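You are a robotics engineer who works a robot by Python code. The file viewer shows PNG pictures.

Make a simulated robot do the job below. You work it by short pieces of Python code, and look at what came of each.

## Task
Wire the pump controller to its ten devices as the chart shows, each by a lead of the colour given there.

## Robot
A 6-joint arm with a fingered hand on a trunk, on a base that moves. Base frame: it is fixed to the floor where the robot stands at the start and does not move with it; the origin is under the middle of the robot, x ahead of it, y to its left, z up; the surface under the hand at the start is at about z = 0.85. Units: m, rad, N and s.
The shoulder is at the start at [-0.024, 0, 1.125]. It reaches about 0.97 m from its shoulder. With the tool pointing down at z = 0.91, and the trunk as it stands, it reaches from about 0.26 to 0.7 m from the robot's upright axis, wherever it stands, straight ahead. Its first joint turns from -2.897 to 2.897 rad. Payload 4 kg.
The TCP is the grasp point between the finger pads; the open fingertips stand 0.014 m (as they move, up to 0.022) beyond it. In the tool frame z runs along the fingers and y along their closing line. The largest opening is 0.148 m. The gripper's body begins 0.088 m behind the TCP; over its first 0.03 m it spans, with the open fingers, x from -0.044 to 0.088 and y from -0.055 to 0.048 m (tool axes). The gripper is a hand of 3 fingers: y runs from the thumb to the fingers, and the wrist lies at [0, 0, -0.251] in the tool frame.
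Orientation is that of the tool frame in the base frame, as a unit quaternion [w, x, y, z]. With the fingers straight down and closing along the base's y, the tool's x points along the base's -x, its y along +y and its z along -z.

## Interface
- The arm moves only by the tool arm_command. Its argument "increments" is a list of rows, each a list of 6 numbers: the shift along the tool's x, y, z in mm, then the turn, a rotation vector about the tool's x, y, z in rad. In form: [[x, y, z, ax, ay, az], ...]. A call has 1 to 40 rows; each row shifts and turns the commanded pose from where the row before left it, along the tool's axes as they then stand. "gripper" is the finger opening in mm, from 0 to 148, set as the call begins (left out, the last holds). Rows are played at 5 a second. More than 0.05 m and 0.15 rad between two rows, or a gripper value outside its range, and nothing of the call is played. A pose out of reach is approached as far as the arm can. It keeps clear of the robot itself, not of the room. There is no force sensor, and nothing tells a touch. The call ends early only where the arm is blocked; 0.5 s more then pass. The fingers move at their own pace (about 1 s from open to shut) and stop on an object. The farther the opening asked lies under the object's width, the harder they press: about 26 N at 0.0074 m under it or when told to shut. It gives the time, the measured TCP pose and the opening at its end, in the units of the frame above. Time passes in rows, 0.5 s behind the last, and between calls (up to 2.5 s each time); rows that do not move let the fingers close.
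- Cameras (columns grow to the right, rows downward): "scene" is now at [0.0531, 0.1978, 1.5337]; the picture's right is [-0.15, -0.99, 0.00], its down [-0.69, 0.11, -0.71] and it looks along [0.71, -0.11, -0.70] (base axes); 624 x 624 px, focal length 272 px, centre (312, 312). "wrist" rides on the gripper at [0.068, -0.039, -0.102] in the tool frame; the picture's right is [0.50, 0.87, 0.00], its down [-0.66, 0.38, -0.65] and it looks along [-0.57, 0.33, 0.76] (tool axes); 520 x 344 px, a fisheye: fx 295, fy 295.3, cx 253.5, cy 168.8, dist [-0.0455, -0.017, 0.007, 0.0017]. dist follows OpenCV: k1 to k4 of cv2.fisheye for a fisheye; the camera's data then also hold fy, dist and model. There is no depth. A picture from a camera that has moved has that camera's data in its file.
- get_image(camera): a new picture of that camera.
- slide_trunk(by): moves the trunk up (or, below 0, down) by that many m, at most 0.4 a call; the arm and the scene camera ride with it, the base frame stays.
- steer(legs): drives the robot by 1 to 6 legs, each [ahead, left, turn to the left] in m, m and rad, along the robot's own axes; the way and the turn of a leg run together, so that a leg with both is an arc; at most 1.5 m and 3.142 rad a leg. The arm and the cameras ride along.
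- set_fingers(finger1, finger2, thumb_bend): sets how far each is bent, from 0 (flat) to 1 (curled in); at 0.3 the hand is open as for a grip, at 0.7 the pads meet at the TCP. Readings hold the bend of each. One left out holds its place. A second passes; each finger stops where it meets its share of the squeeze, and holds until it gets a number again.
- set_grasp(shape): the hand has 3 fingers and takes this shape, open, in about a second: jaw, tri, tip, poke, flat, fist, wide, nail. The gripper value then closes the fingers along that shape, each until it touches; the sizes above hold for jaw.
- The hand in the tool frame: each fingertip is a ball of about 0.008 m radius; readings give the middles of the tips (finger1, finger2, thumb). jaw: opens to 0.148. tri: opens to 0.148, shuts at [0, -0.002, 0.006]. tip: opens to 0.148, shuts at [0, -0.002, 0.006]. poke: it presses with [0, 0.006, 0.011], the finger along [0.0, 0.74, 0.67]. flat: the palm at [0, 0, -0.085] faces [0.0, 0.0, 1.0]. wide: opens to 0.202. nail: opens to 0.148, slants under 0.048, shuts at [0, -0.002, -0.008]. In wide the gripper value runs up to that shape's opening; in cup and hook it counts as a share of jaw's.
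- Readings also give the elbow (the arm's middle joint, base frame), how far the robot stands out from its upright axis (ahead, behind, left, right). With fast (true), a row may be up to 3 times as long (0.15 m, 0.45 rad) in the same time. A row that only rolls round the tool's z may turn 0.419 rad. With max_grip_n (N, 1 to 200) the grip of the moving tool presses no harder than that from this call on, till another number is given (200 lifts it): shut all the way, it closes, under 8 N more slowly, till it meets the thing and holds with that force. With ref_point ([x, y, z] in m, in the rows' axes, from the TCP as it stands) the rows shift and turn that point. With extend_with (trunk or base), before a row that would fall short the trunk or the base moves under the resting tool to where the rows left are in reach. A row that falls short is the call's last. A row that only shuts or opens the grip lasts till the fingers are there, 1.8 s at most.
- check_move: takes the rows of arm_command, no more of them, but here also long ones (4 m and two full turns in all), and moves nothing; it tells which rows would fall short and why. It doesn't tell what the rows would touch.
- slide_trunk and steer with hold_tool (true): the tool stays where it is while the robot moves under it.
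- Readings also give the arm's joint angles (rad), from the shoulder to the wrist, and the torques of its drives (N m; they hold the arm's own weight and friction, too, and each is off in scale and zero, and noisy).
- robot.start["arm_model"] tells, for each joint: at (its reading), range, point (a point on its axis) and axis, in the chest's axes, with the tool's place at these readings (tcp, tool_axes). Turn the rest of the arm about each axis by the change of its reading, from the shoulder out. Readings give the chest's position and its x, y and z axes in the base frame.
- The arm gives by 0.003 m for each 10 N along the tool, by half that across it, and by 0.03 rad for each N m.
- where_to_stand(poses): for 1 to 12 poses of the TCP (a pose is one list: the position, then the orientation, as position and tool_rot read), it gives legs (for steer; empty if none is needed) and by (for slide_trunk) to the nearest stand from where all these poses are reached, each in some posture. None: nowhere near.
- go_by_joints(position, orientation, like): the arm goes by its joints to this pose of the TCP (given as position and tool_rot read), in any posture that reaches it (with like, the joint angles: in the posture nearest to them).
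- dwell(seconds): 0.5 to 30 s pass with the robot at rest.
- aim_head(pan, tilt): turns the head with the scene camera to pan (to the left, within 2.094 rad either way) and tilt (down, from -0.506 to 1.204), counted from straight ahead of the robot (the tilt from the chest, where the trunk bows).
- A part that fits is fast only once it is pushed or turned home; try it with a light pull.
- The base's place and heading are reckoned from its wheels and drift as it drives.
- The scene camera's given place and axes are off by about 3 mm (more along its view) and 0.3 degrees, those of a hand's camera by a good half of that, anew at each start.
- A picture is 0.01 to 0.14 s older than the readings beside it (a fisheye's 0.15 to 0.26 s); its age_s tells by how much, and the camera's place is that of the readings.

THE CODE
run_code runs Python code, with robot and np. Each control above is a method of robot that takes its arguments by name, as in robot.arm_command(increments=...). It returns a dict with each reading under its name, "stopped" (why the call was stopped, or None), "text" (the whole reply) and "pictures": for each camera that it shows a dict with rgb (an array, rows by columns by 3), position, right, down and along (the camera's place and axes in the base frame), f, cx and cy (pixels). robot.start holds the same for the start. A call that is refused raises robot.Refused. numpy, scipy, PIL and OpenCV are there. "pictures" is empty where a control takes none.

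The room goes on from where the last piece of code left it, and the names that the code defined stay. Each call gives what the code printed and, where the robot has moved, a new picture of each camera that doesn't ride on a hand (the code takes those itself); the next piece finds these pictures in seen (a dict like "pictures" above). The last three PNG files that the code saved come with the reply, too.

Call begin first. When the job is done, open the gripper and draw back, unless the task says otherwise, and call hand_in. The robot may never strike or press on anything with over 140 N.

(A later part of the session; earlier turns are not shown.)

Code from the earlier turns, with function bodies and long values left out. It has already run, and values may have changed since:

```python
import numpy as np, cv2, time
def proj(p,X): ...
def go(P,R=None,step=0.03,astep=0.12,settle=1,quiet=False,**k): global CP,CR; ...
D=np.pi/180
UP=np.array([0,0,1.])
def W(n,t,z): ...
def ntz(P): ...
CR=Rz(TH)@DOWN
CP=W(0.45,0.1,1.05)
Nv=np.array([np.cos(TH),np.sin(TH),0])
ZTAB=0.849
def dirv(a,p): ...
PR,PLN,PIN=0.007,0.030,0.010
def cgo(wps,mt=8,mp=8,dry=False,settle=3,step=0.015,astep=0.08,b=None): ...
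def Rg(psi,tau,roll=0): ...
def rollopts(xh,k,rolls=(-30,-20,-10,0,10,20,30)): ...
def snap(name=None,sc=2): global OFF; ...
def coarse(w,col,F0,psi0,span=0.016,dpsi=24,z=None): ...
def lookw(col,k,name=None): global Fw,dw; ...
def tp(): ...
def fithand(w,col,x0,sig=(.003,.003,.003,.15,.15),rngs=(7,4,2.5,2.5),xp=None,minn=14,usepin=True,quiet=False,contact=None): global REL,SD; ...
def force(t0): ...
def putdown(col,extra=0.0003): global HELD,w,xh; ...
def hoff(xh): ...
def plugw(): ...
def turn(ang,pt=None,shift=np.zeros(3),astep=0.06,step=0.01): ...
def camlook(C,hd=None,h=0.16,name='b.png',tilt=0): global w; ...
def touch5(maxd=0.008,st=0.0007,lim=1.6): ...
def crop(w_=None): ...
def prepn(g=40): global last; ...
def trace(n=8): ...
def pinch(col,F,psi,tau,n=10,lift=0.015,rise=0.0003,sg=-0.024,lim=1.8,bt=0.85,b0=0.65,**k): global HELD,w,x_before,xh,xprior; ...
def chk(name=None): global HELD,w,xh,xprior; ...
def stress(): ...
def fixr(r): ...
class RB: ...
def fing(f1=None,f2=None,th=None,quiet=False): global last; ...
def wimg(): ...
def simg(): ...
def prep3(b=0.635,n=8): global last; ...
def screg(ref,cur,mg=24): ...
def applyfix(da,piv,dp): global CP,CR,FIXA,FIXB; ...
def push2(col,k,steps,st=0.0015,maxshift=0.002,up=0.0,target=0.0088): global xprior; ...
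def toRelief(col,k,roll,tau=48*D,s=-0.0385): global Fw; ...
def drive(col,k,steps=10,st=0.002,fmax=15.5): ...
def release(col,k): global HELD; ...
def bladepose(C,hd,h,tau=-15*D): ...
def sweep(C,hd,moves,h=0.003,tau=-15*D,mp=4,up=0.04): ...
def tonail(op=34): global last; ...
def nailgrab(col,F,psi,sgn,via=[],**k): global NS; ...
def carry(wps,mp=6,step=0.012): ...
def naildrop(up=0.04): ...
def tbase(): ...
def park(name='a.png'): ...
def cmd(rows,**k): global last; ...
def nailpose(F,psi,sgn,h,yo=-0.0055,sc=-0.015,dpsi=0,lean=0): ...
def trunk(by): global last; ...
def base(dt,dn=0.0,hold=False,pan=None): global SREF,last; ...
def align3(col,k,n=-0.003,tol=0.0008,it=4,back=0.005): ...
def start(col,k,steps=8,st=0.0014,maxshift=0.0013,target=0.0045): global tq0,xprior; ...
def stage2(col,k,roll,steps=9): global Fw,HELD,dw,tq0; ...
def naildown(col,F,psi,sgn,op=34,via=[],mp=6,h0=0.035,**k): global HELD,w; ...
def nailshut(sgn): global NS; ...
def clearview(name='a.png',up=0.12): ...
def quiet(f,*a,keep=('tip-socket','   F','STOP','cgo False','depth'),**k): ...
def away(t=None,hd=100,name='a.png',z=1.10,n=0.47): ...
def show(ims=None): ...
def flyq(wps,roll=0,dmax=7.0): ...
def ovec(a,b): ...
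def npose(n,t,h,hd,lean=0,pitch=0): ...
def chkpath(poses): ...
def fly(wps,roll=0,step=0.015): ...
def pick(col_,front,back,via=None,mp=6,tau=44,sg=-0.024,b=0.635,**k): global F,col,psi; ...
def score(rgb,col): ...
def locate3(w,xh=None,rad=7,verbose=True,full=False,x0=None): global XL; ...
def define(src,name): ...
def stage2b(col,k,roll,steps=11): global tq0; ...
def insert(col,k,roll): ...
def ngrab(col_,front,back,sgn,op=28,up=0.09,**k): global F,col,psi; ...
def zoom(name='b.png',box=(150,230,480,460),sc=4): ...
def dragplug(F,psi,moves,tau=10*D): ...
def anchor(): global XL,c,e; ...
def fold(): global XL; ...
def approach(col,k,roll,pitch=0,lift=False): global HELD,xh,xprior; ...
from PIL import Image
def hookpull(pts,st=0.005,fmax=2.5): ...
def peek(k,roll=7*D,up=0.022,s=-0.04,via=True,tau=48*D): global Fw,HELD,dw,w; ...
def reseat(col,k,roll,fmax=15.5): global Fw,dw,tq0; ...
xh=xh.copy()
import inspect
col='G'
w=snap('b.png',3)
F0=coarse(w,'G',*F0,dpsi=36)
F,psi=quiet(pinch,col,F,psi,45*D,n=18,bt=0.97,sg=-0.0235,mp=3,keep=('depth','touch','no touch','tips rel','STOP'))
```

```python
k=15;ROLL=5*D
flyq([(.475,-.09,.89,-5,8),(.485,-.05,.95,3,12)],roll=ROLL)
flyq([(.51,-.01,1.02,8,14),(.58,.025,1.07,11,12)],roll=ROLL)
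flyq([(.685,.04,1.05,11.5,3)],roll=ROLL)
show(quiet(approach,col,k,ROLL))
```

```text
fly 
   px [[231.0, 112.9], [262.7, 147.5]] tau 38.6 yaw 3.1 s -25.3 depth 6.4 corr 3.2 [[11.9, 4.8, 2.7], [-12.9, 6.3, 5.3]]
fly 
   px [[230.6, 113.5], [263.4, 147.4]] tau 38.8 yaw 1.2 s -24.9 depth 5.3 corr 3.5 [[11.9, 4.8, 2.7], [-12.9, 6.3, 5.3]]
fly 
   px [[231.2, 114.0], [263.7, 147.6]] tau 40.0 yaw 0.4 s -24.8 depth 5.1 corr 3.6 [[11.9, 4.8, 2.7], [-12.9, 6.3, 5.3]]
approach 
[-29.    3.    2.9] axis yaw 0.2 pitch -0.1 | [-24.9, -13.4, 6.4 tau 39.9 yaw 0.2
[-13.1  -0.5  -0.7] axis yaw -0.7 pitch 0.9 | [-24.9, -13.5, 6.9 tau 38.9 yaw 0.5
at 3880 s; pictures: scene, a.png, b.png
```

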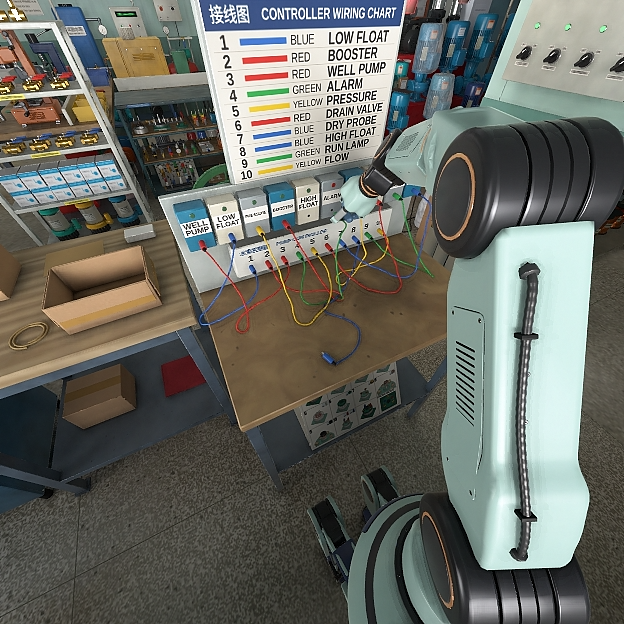

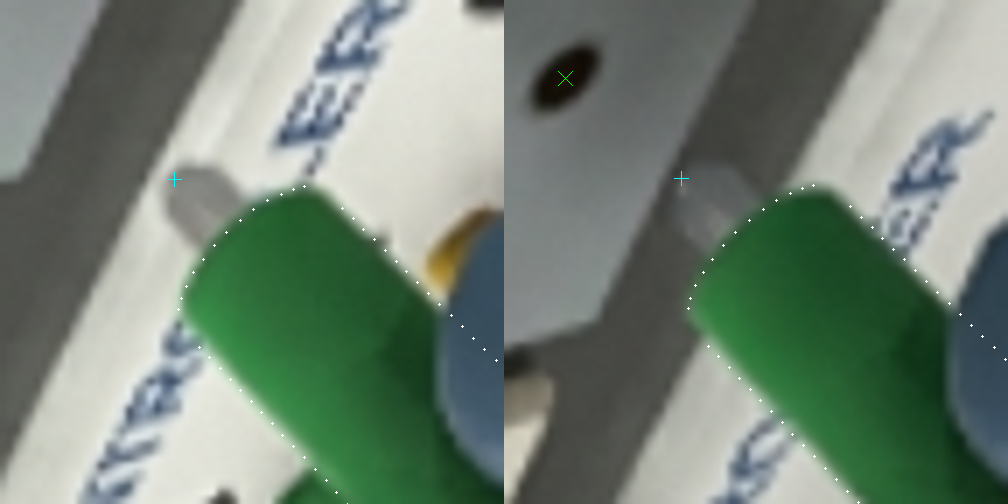

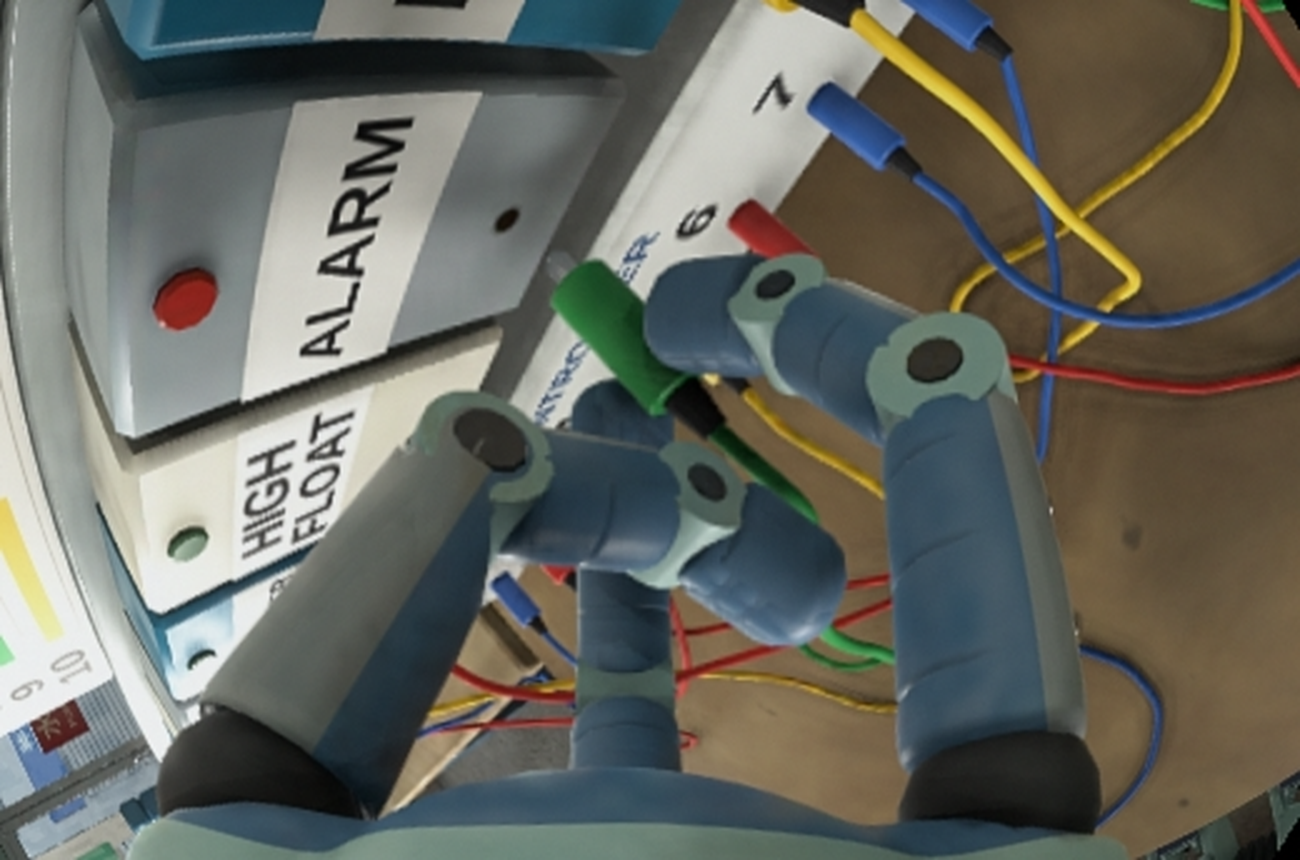

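```python
insert(col,k,ROLL)
```

```text
align3 
[-2.9  0.6  0.1] axis yaw -0.2 pitch 0.6 | [-24.9, -13.3, 6.5 tau 39.2 yaw 0.1
start 
[-1.8  0.1  0.1] axis yaw -0.1 pitch 0.7 | [-25.0, -13.4, 6.7 tau 39.2 yaw 0.1   F [ 0.7  0.1 -0.5] s -24.8
[-0.7  0.3  0.4] axis yaw -0.3 pitch 0.7 | [-24.9, -13.3, 6.5 tau 39.2 yaw 0.2   F [ 0.6  0.  -0.4] s -24.7
[ 0.1 -0.2  0.9] axis yaw -0.1 pitch 0.3 | [-24.7, -13.3, 6.6 tau 39.5 yaw 0.2   F [ 0.8 -0.2  0.2] s -24.5
[ 0.5 -0.4  1.1] axis yaw -1.3 pitch 0.5 | [-24.5, -13.5, 6.3 tau 39.2 yaw 1.3   F [ 1.5  0.1 -0.1] s -24.2
[ 0.9 -0.5  1.2] axis yaw -2.1 pitch 0.6 | [-24.1, -13.5, 6.6 tau 39.1 yaw 2.1   F [ 2.3  0.  -0.1] s -24.1
[ 1.7 -0.5  1.2] axis yaw -1.0 pitch 0.8 | [-24.9, -12.8, 6.2 tau 38.9 yaw 1.0   F [3.7 0.  0. ] s -24.2
[ 2.1 -0.9  1.4] axis yaw -0.5 pitch 0.5 | [-22.7, -12.9, 3.8 tau 39.3 yaw 0.6   F [ 5.2 -0.  -0.1] s -23.5
[ 2.6 -1.   1.7] axis yaw -1.3 pitch 1.5 | [-22.0, -13.1, 4.6 tau 38.2 yaw 1.2   F [ 4.9  0.1 -0. ] s -22.9
[ 2.9 -0.9  1.5] axis yaw -0.9 pitch 1.2 | [-21.0, -12.8, 4.3 tau 38.5 yaw 0.9   F [4.8 0.1 0.1] s -21.9
stage2 
[ 3.2 -0.7  1.1] axis yaw -0.9 pitch 3.7 | [-32.1, -22.7, 3.2 tau 36.2 yaw 0.6
[3.5 0.  0.1] axis yaw -0.0 pitch 2.3 | [-43.6, -21.4, -5.5 tau 45.5 yaw -0.4
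[3.7 0.1 0. ] axis yaw -0.4 pitch 2.7 | [-42.9, -23.4, -2.8 tau 45.1 yaw -0.1
[ 3.  -0.4  0.6] axis yaw 0.2 pitch 2.0 | [-42.3, -20.7, -4.4 tau 46.0 yaw -0.7
[ 4.5  0.6 -1. ] axis yaw -7.3 pitch -7.3 | [-35.9, -13.5, -4.0 tau 54.5 yaw 7.7
[ 4.7  0.9 -1.1] axis yaw -2.2 pitch -7.7 | [-35.1, -9.5, -4.8 tau 55.4 yaw 2.6   F [ 5.8 -0.1  1.3]
[ 3.1  0.  -0. ] axis yaw -2.8 pitch -11.5 | [-32.7, -7.3, -7.0 tau 59.0 yaw 3.6   F [8.9 0.  1.8]
[ 3.5  0.6 -0.7] axis yaw -0.5 pitch -9.1 | [-28.7, -15.2, -10.2 tau 56.9 yaw 1.1   F [ 0.9 -0.5  0. ]
Traceback (most recent call last):
  File "code374", line 1, in <module>
    insert(col,k,ROLL)
    ~~~~~~^^^^^^^^^^^^
  File "code248", line 7, in insert
    if e[0]+1.2*e[2]<0.0087: raise RuntimeError('not home')
                             ^^^^^^^^^^^^^^^^^^^^^^^^^^^^^^
RuntimeError: not home
at 3900 s; pictures: scene, a.png, b.png
```

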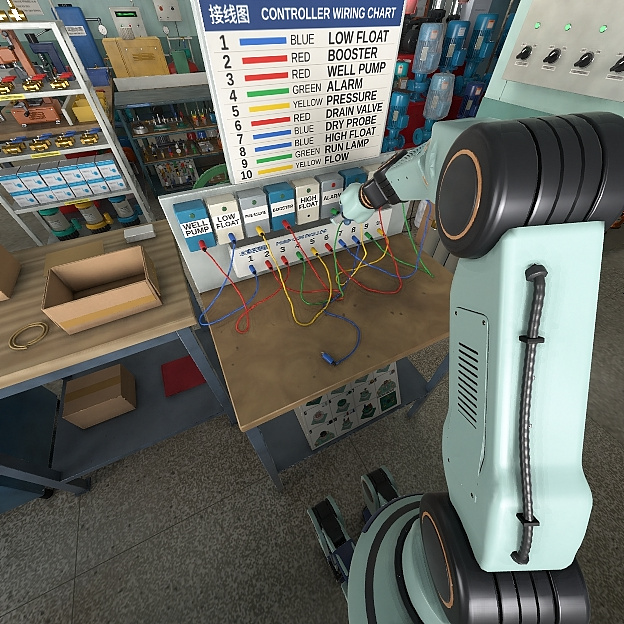

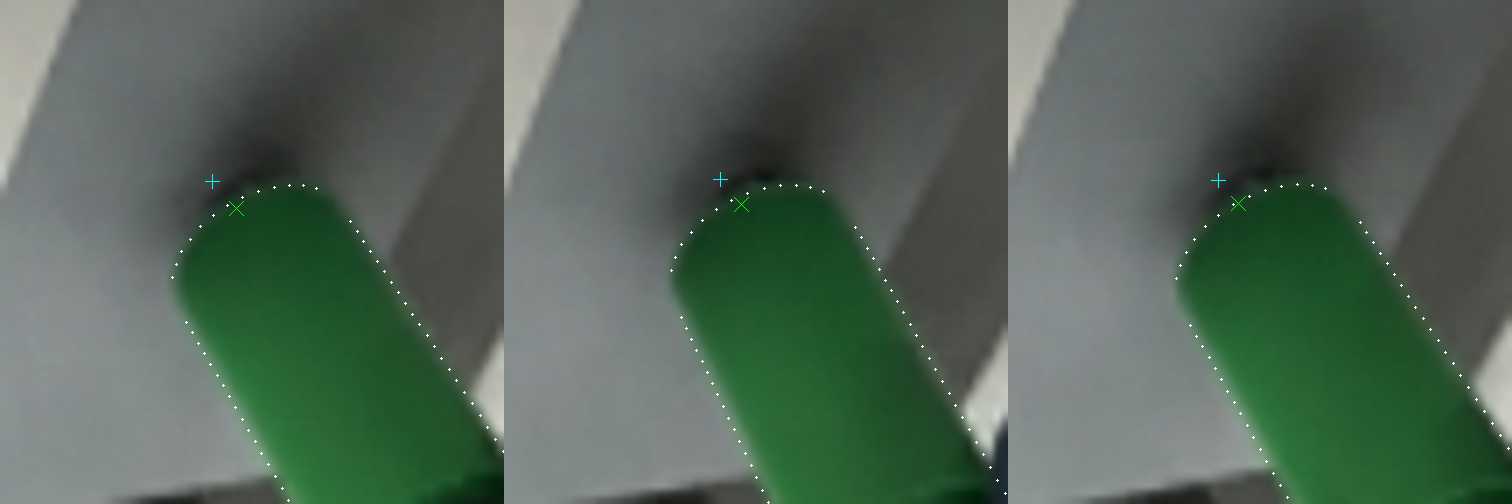

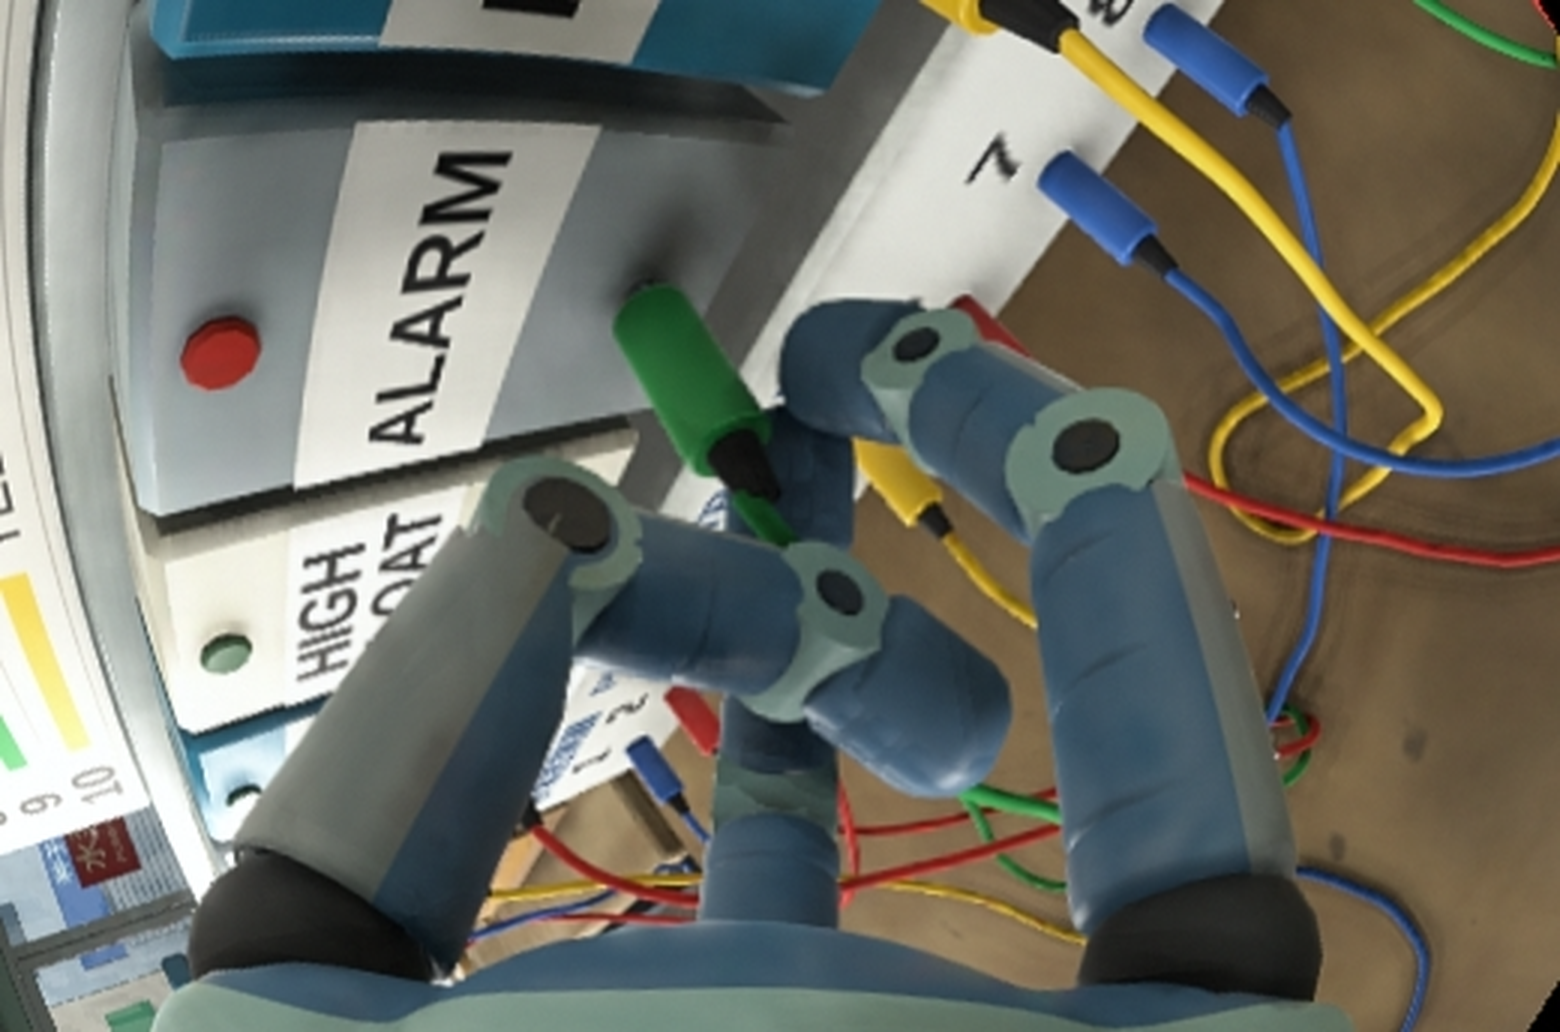

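```python
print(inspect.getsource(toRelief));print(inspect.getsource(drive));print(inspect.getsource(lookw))
fing(0.615,0.615,None);go(CP-0.005*Nv+0.003*UP,step=0.002,settle=2,quiet=True);show([quiet(lookw,col,k)])
```

```text
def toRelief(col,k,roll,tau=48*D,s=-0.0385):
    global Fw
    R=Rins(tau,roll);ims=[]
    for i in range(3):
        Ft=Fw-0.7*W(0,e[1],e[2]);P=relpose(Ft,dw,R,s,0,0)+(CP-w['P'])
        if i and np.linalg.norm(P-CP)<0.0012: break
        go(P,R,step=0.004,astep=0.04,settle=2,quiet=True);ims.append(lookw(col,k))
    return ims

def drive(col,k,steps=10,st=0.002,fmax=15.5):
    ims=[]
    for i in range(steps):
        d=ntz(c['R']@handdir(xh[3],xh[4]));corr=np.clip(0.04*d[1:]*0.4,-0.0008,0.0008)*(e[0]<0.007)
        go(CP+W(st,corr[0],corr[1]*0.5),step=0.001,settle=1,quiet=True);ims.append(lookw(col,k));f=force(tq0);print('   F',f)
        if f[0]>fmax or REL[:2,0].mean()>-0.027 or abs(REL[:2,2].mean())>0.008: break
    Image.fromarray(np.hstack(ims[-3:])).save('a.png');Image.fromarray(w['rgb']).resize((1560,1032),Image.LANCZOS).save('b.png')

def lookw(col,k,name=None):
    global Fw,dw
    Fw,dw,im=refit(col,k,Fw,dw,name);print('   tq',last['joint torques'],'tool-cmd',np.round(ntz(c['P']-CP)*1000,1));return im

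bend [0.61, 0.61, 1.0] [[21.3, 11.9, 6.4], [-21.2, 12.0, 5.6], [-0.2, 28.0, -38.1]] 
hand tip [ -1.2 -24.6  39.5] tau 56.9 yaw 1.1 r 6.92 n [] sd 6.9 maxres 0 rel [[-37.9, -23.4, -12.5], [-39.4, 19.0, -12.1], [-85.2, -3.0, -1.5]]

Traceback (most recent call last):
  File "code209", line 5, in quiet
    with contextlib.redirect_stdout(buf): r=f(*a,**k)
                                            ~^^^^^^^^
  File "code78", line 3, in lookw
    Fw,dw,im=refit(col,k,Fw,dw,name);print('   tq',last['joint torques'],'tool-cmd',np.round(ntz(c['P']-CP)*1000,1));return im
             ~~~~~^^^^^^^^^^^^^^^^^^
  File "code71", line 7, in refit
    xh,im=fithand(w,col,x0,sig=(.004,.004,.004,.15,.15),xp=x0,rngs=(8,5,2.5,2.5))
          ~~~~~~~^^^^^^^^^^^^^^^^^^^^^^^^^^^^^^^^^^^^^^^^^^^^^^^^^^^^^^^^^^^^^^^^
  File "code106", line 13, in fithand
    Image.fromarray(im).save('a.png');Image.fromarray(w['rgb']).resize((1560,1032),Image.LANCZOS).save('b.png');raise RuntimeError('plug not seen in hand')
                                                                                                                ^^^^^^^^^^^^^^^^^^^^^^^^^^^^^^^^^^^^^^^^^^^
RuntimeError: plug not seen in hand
at 3903 s; pictures: scene, a.png, b.png
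```

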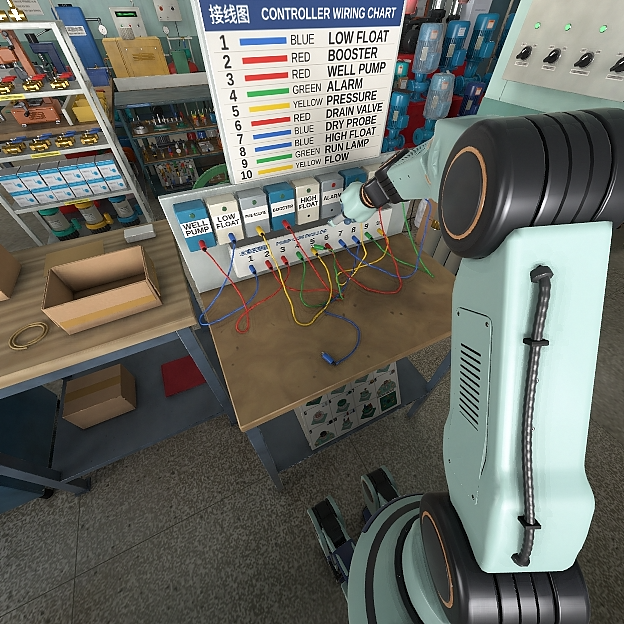

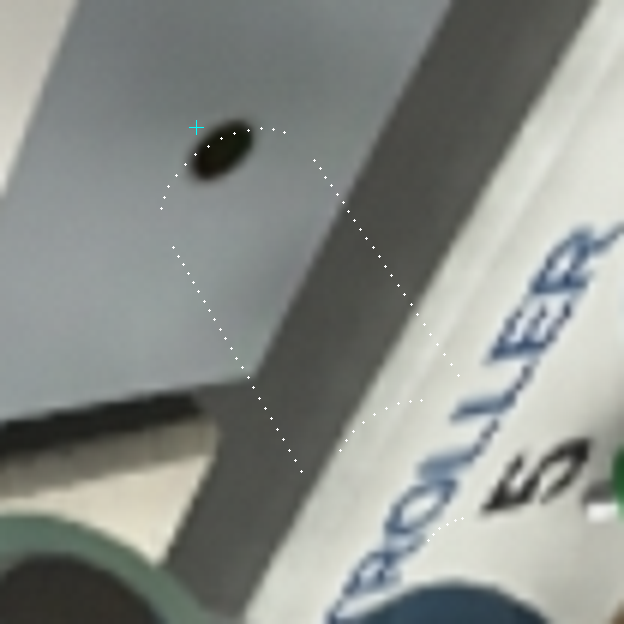

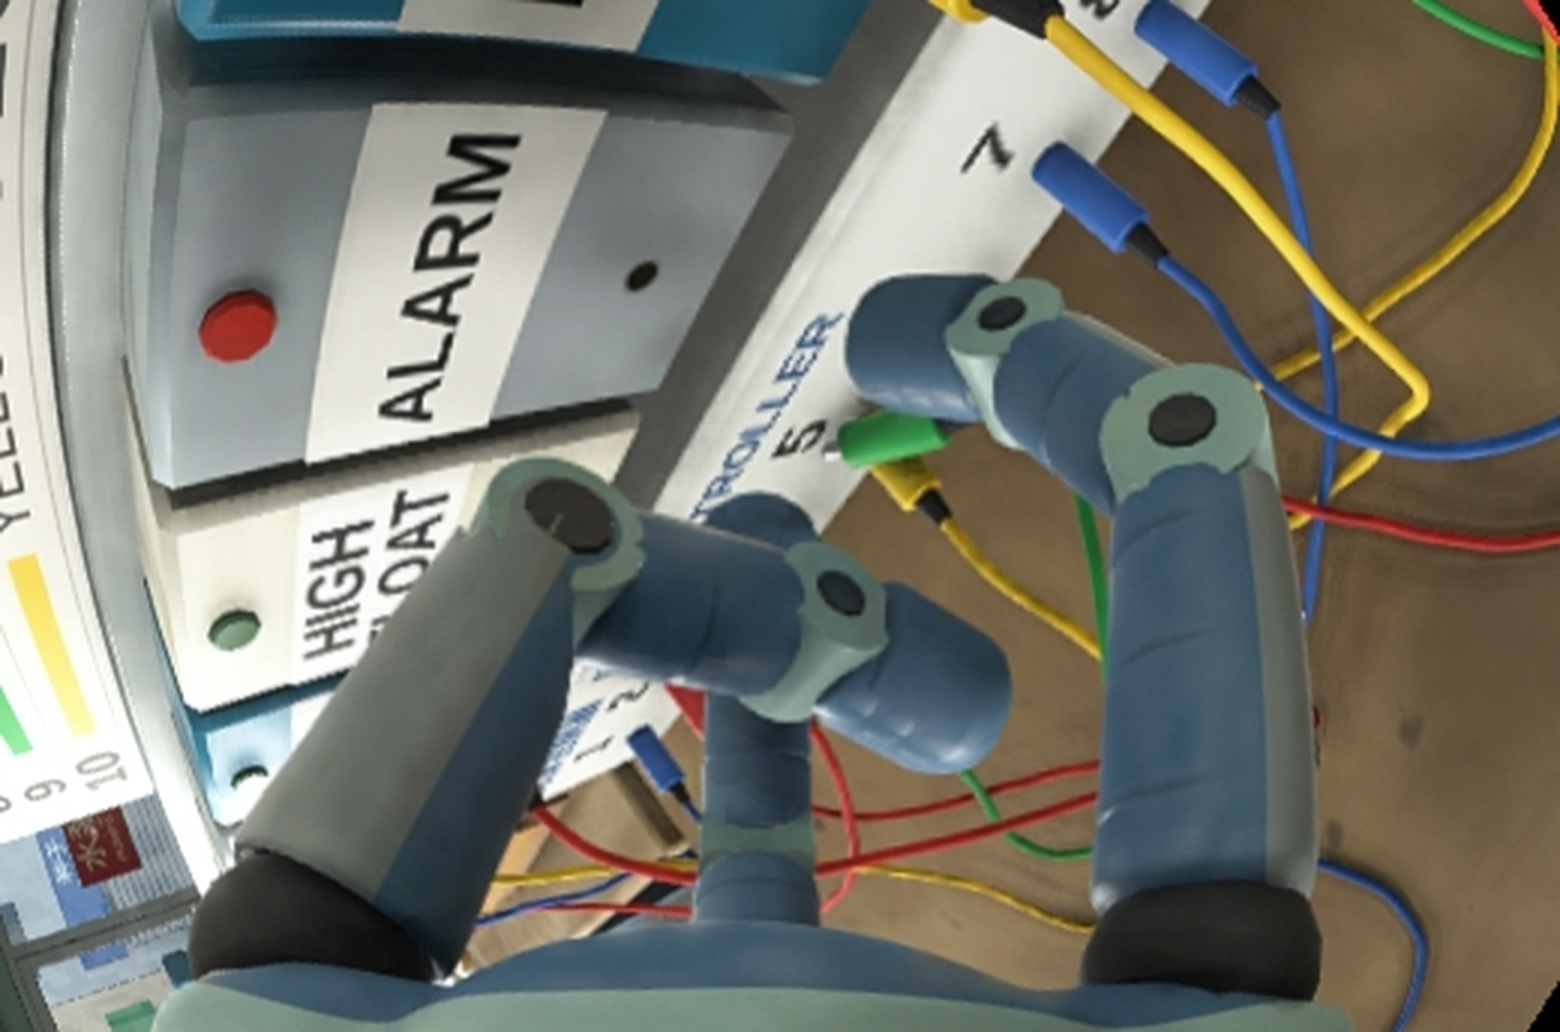

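```python
cgo([(CP-0.04*Nv+0.02*UP,CR)],step=0.012,settle=2)
w1=snap('a.png',3)
cgo([(W(.62,.10,1.06),Rg(30*D,35*D))],step=0.015,settle=2)
w2=snap('b.png',3)
s_=simg();Image.fromarray(s_['rgb'][200:340,260:400]).resize((1120,1120),Image.LANCZOS).save('c.png')
```

```text
cgo True 4 rows dip 0 err 0.0000 jump 0.03 table 187.5 tip panel 30.5 dip-plug16 j6 0.52..0.54 qend [0.47 0.26 0.   1.62 1.02 0.54 2.  ]
at ntz [0.6537 0.0378 1.0759] err [-3.2  2.1  0.5] [ 2.9  0.1 -2.4] j [0.469, 0.243, 0.0, 1.642, 1.021, 0.538, 1.995]
cgo True 6 rows dip 0 err 0.0000 jump 0.09 table 189.5 tip panel 63.2 dip-plug16 j6 0.57..0.77 qend [0.4  0.23 0.   1.59 0.67 0.77 2.05]
at ntz [0.6181 0.1038 1.0609] err [-2.6  3.3  0.9] [ 2.3 -0.2 -0.8] j [0.396, 0.218, 0.0, 1.602, 0.668, 0.768, 2.049]
at 3906 s; pictures: scene, a.png, b.png, c.png
```

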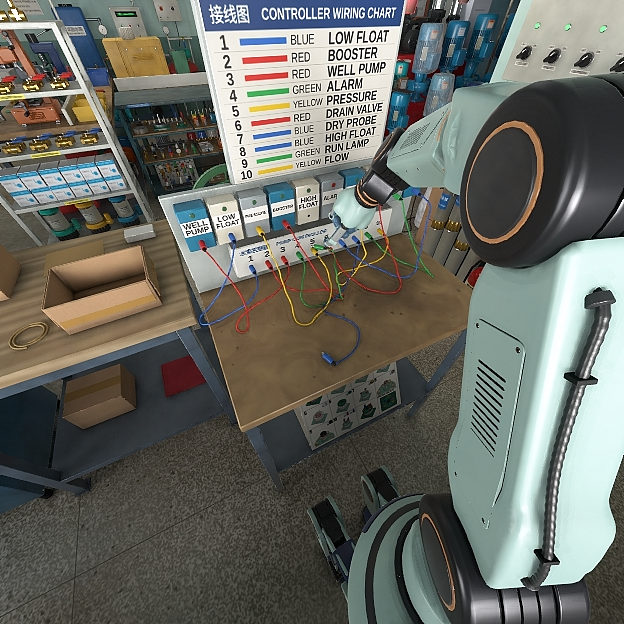

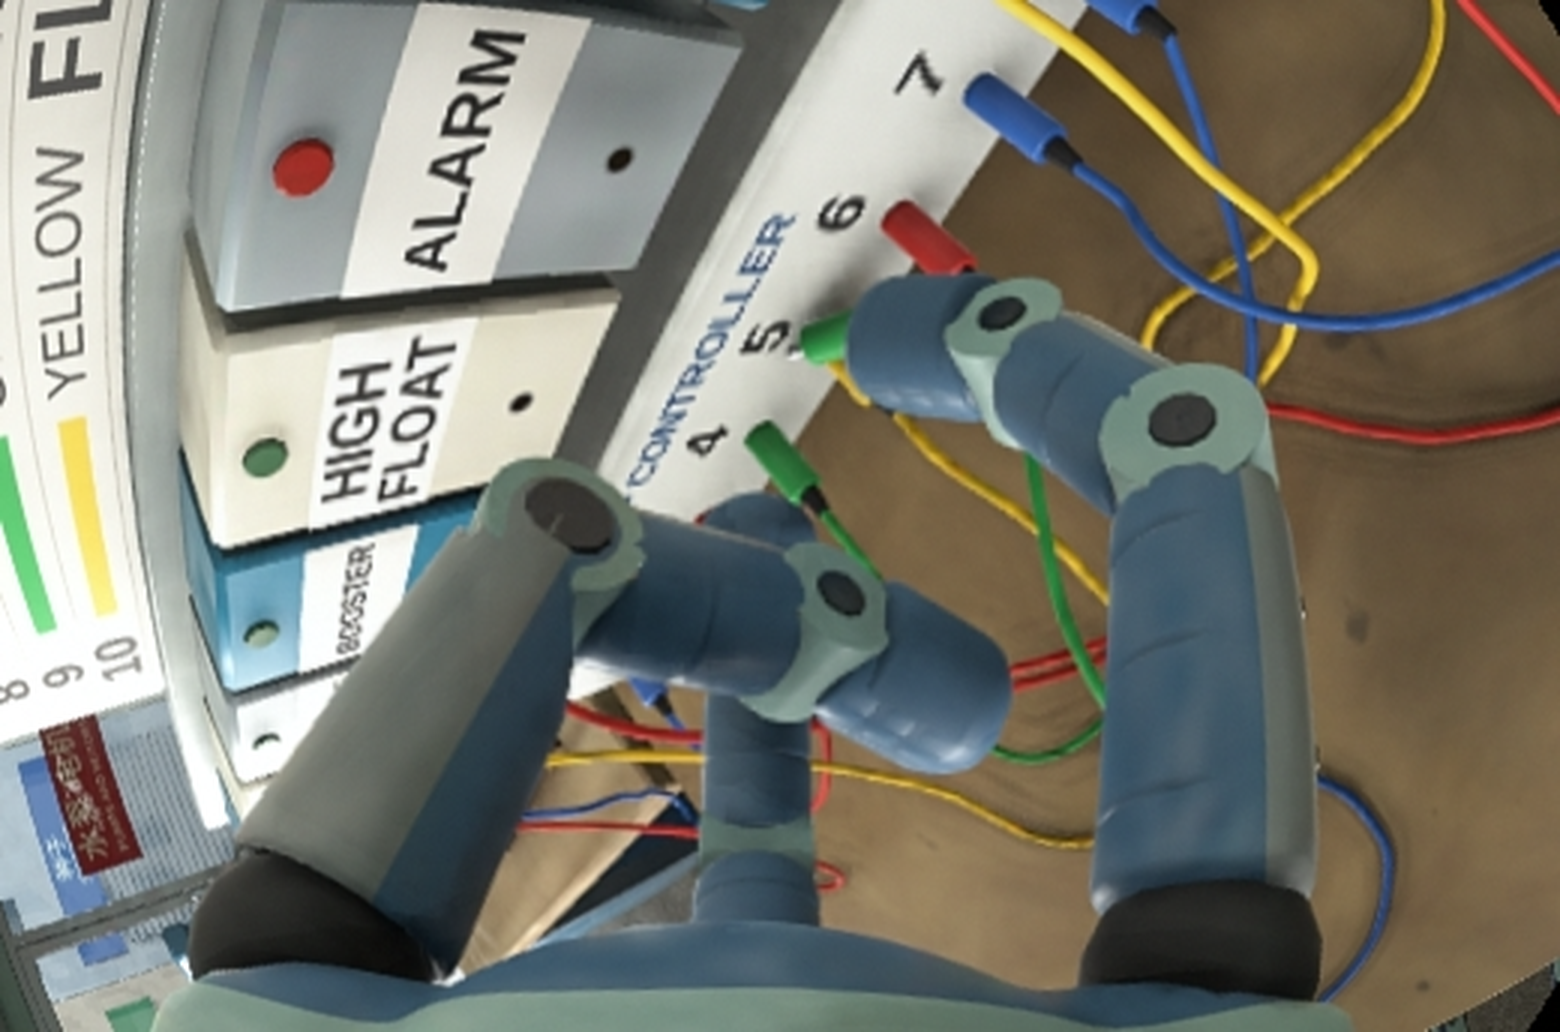

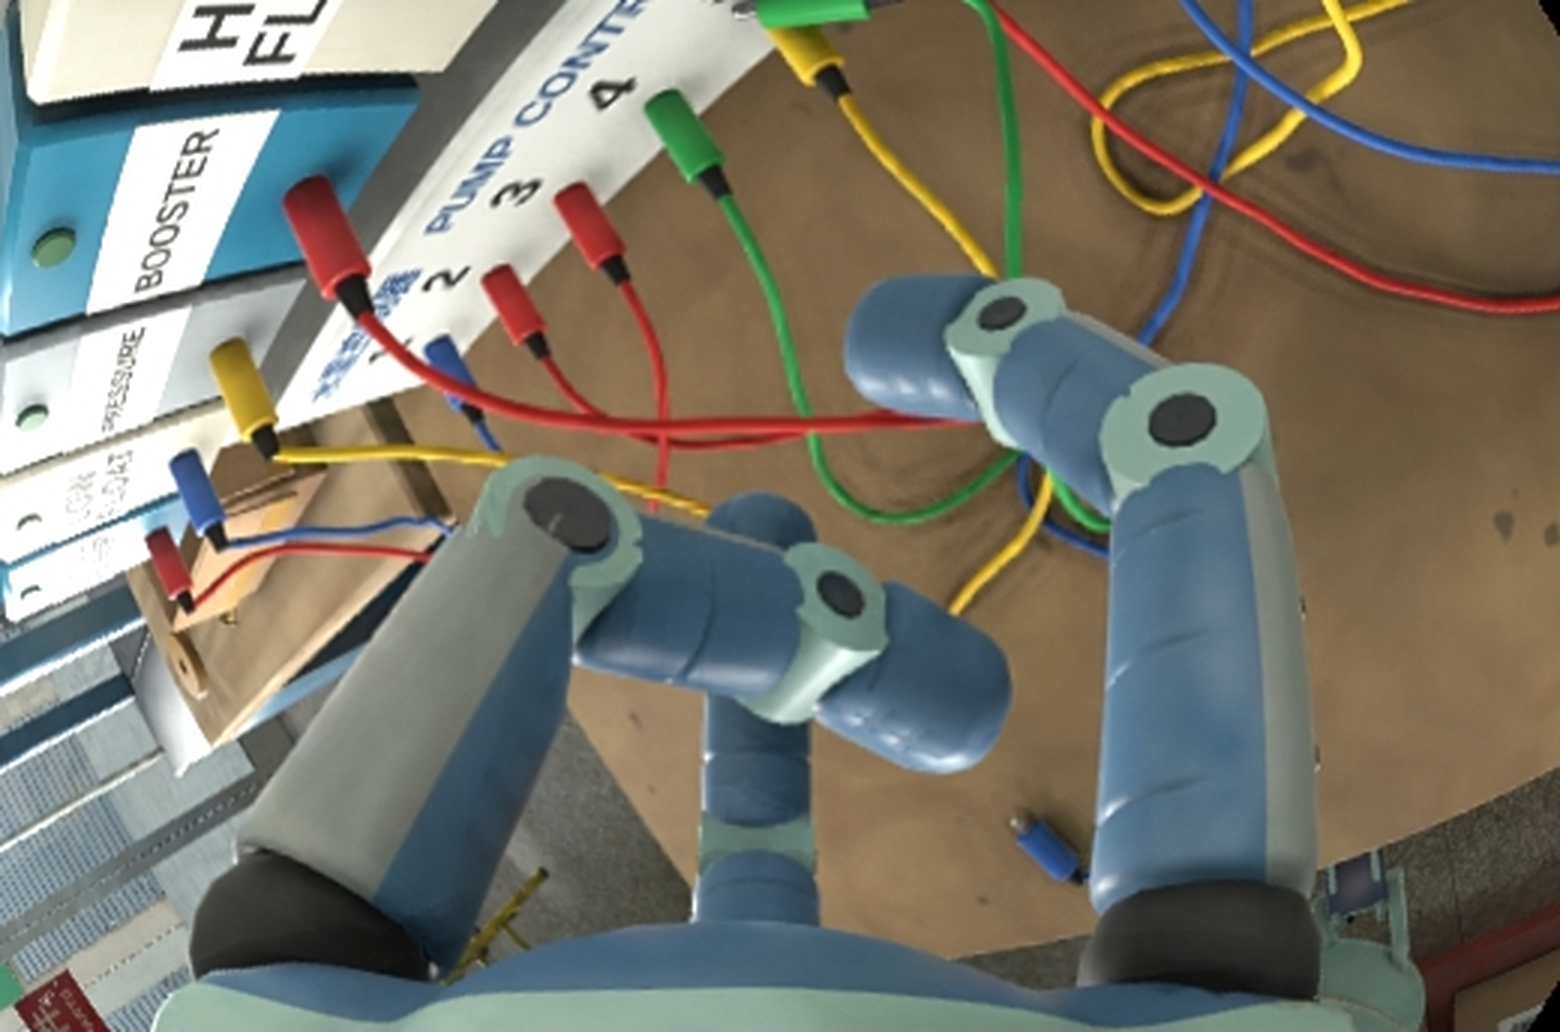

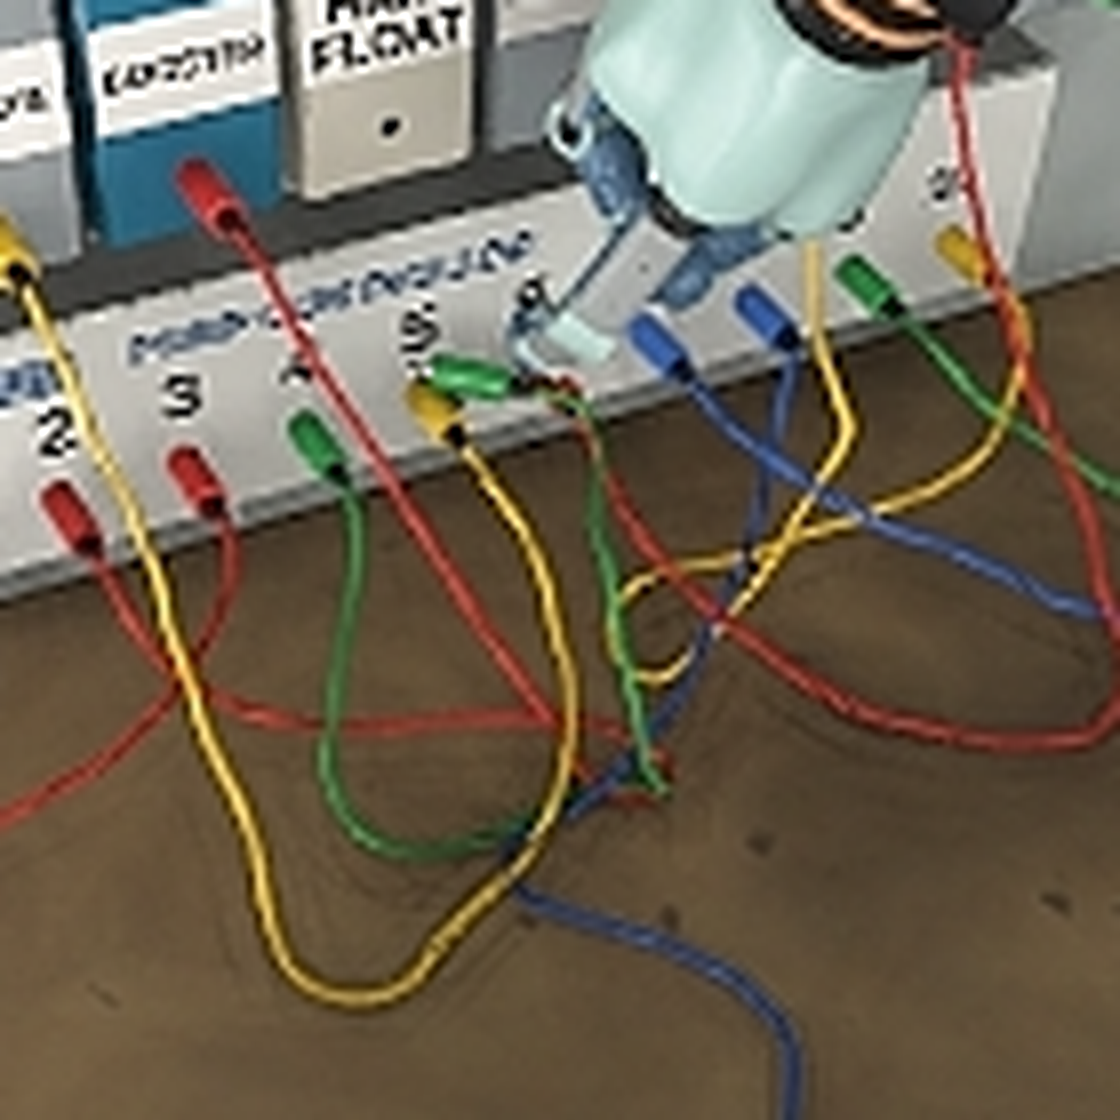

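```python
cgo([(W(.625,.065,1.03),Rg(35*D,38*D))],step=0.015,settle=2)
w3=snap('a.png',3)
cgo([(W(.62,.03,1.01),Rg(70*D,40*D))],step=0.015,settle=2)
w4=snap('b.png',3)
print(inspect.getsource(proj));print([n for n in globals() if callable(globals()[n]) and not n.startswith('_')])
```

```text
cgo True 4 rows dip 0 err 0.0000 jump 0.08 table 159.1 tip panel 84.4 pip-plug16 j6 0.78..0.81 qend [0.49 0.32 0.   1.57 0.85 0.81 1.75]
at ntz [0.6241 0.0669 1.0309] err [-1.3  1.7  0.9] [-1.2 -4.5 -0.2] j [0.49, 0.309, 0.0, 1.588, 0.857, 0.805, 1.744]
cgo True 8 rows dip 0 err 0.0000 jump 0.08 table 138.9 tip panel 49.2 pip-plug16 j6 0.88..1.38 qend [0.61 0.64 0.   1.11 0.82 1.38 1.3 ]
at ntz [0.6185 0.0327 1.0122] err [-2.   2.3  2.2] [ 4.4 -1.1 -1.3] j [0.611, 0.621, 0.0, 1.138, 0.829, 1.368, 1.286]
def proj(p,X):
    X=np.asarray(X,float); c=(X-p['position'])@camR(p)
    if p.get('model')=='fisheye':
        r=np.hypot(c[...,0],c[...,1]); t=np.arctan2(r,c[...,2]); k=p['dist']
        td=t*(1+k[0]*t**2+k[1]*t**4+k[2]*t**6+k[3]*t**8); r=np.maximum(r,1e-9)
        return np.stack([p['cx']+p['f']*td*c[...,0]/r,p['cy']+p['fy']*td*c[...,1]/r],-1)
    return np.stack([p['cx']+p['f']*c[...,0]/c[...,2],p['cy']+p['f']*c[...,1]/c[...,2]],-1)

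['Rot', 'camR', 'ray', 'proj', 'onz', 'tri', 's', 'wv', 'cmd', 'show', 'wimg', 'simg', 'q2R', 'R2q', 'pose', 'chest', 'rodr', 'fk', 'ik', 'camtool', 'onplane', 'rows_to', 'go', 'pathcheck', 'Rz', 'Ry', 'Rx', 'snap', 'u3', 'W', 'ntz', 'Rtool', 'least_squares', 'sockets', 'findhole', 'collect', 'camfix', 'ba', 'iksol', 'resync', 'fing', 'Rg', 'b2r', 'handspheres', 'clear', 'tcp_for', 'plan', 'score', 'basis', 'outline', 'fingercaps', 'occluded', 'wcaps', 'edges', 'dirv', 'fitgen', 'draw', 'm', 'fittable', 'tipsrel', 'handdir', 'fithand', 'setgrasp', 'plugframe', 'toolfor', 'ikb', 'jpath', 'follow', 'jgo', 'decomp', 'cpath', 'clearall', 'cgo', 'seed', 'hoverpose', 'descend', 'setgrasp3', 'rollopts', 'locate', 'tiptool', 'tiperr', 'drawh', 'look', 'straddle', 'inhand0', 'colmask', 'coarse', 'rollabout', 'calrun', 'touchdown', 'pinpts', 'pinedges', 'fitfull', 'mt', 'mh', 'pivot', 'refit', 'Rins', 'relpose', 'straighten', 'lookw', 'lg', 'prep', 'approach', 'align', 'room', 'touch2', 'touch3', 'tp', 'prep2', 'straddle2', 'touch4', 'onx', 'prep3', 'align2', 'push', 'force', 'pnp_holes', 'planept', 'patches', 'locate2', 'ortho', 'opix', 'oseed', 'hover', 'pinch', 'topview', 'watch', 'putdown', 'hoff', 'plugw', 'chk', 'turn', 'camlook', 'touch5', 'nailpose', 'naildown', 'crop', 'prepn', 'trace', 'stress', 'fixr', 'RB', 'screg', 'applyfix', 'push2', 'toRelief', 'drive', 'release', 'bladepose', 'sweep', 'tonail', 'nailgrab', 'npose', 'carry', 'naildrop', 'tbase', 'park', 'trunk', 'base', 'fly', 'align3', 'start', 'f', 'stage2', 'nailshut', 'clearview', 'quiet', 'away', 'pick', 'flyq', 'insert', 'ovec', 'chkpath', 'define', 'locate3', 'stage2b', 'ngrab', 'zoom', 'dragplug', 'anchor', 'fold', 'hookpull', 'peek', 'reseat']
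at 3910 s; pictures: scene, a.png, b.png
```

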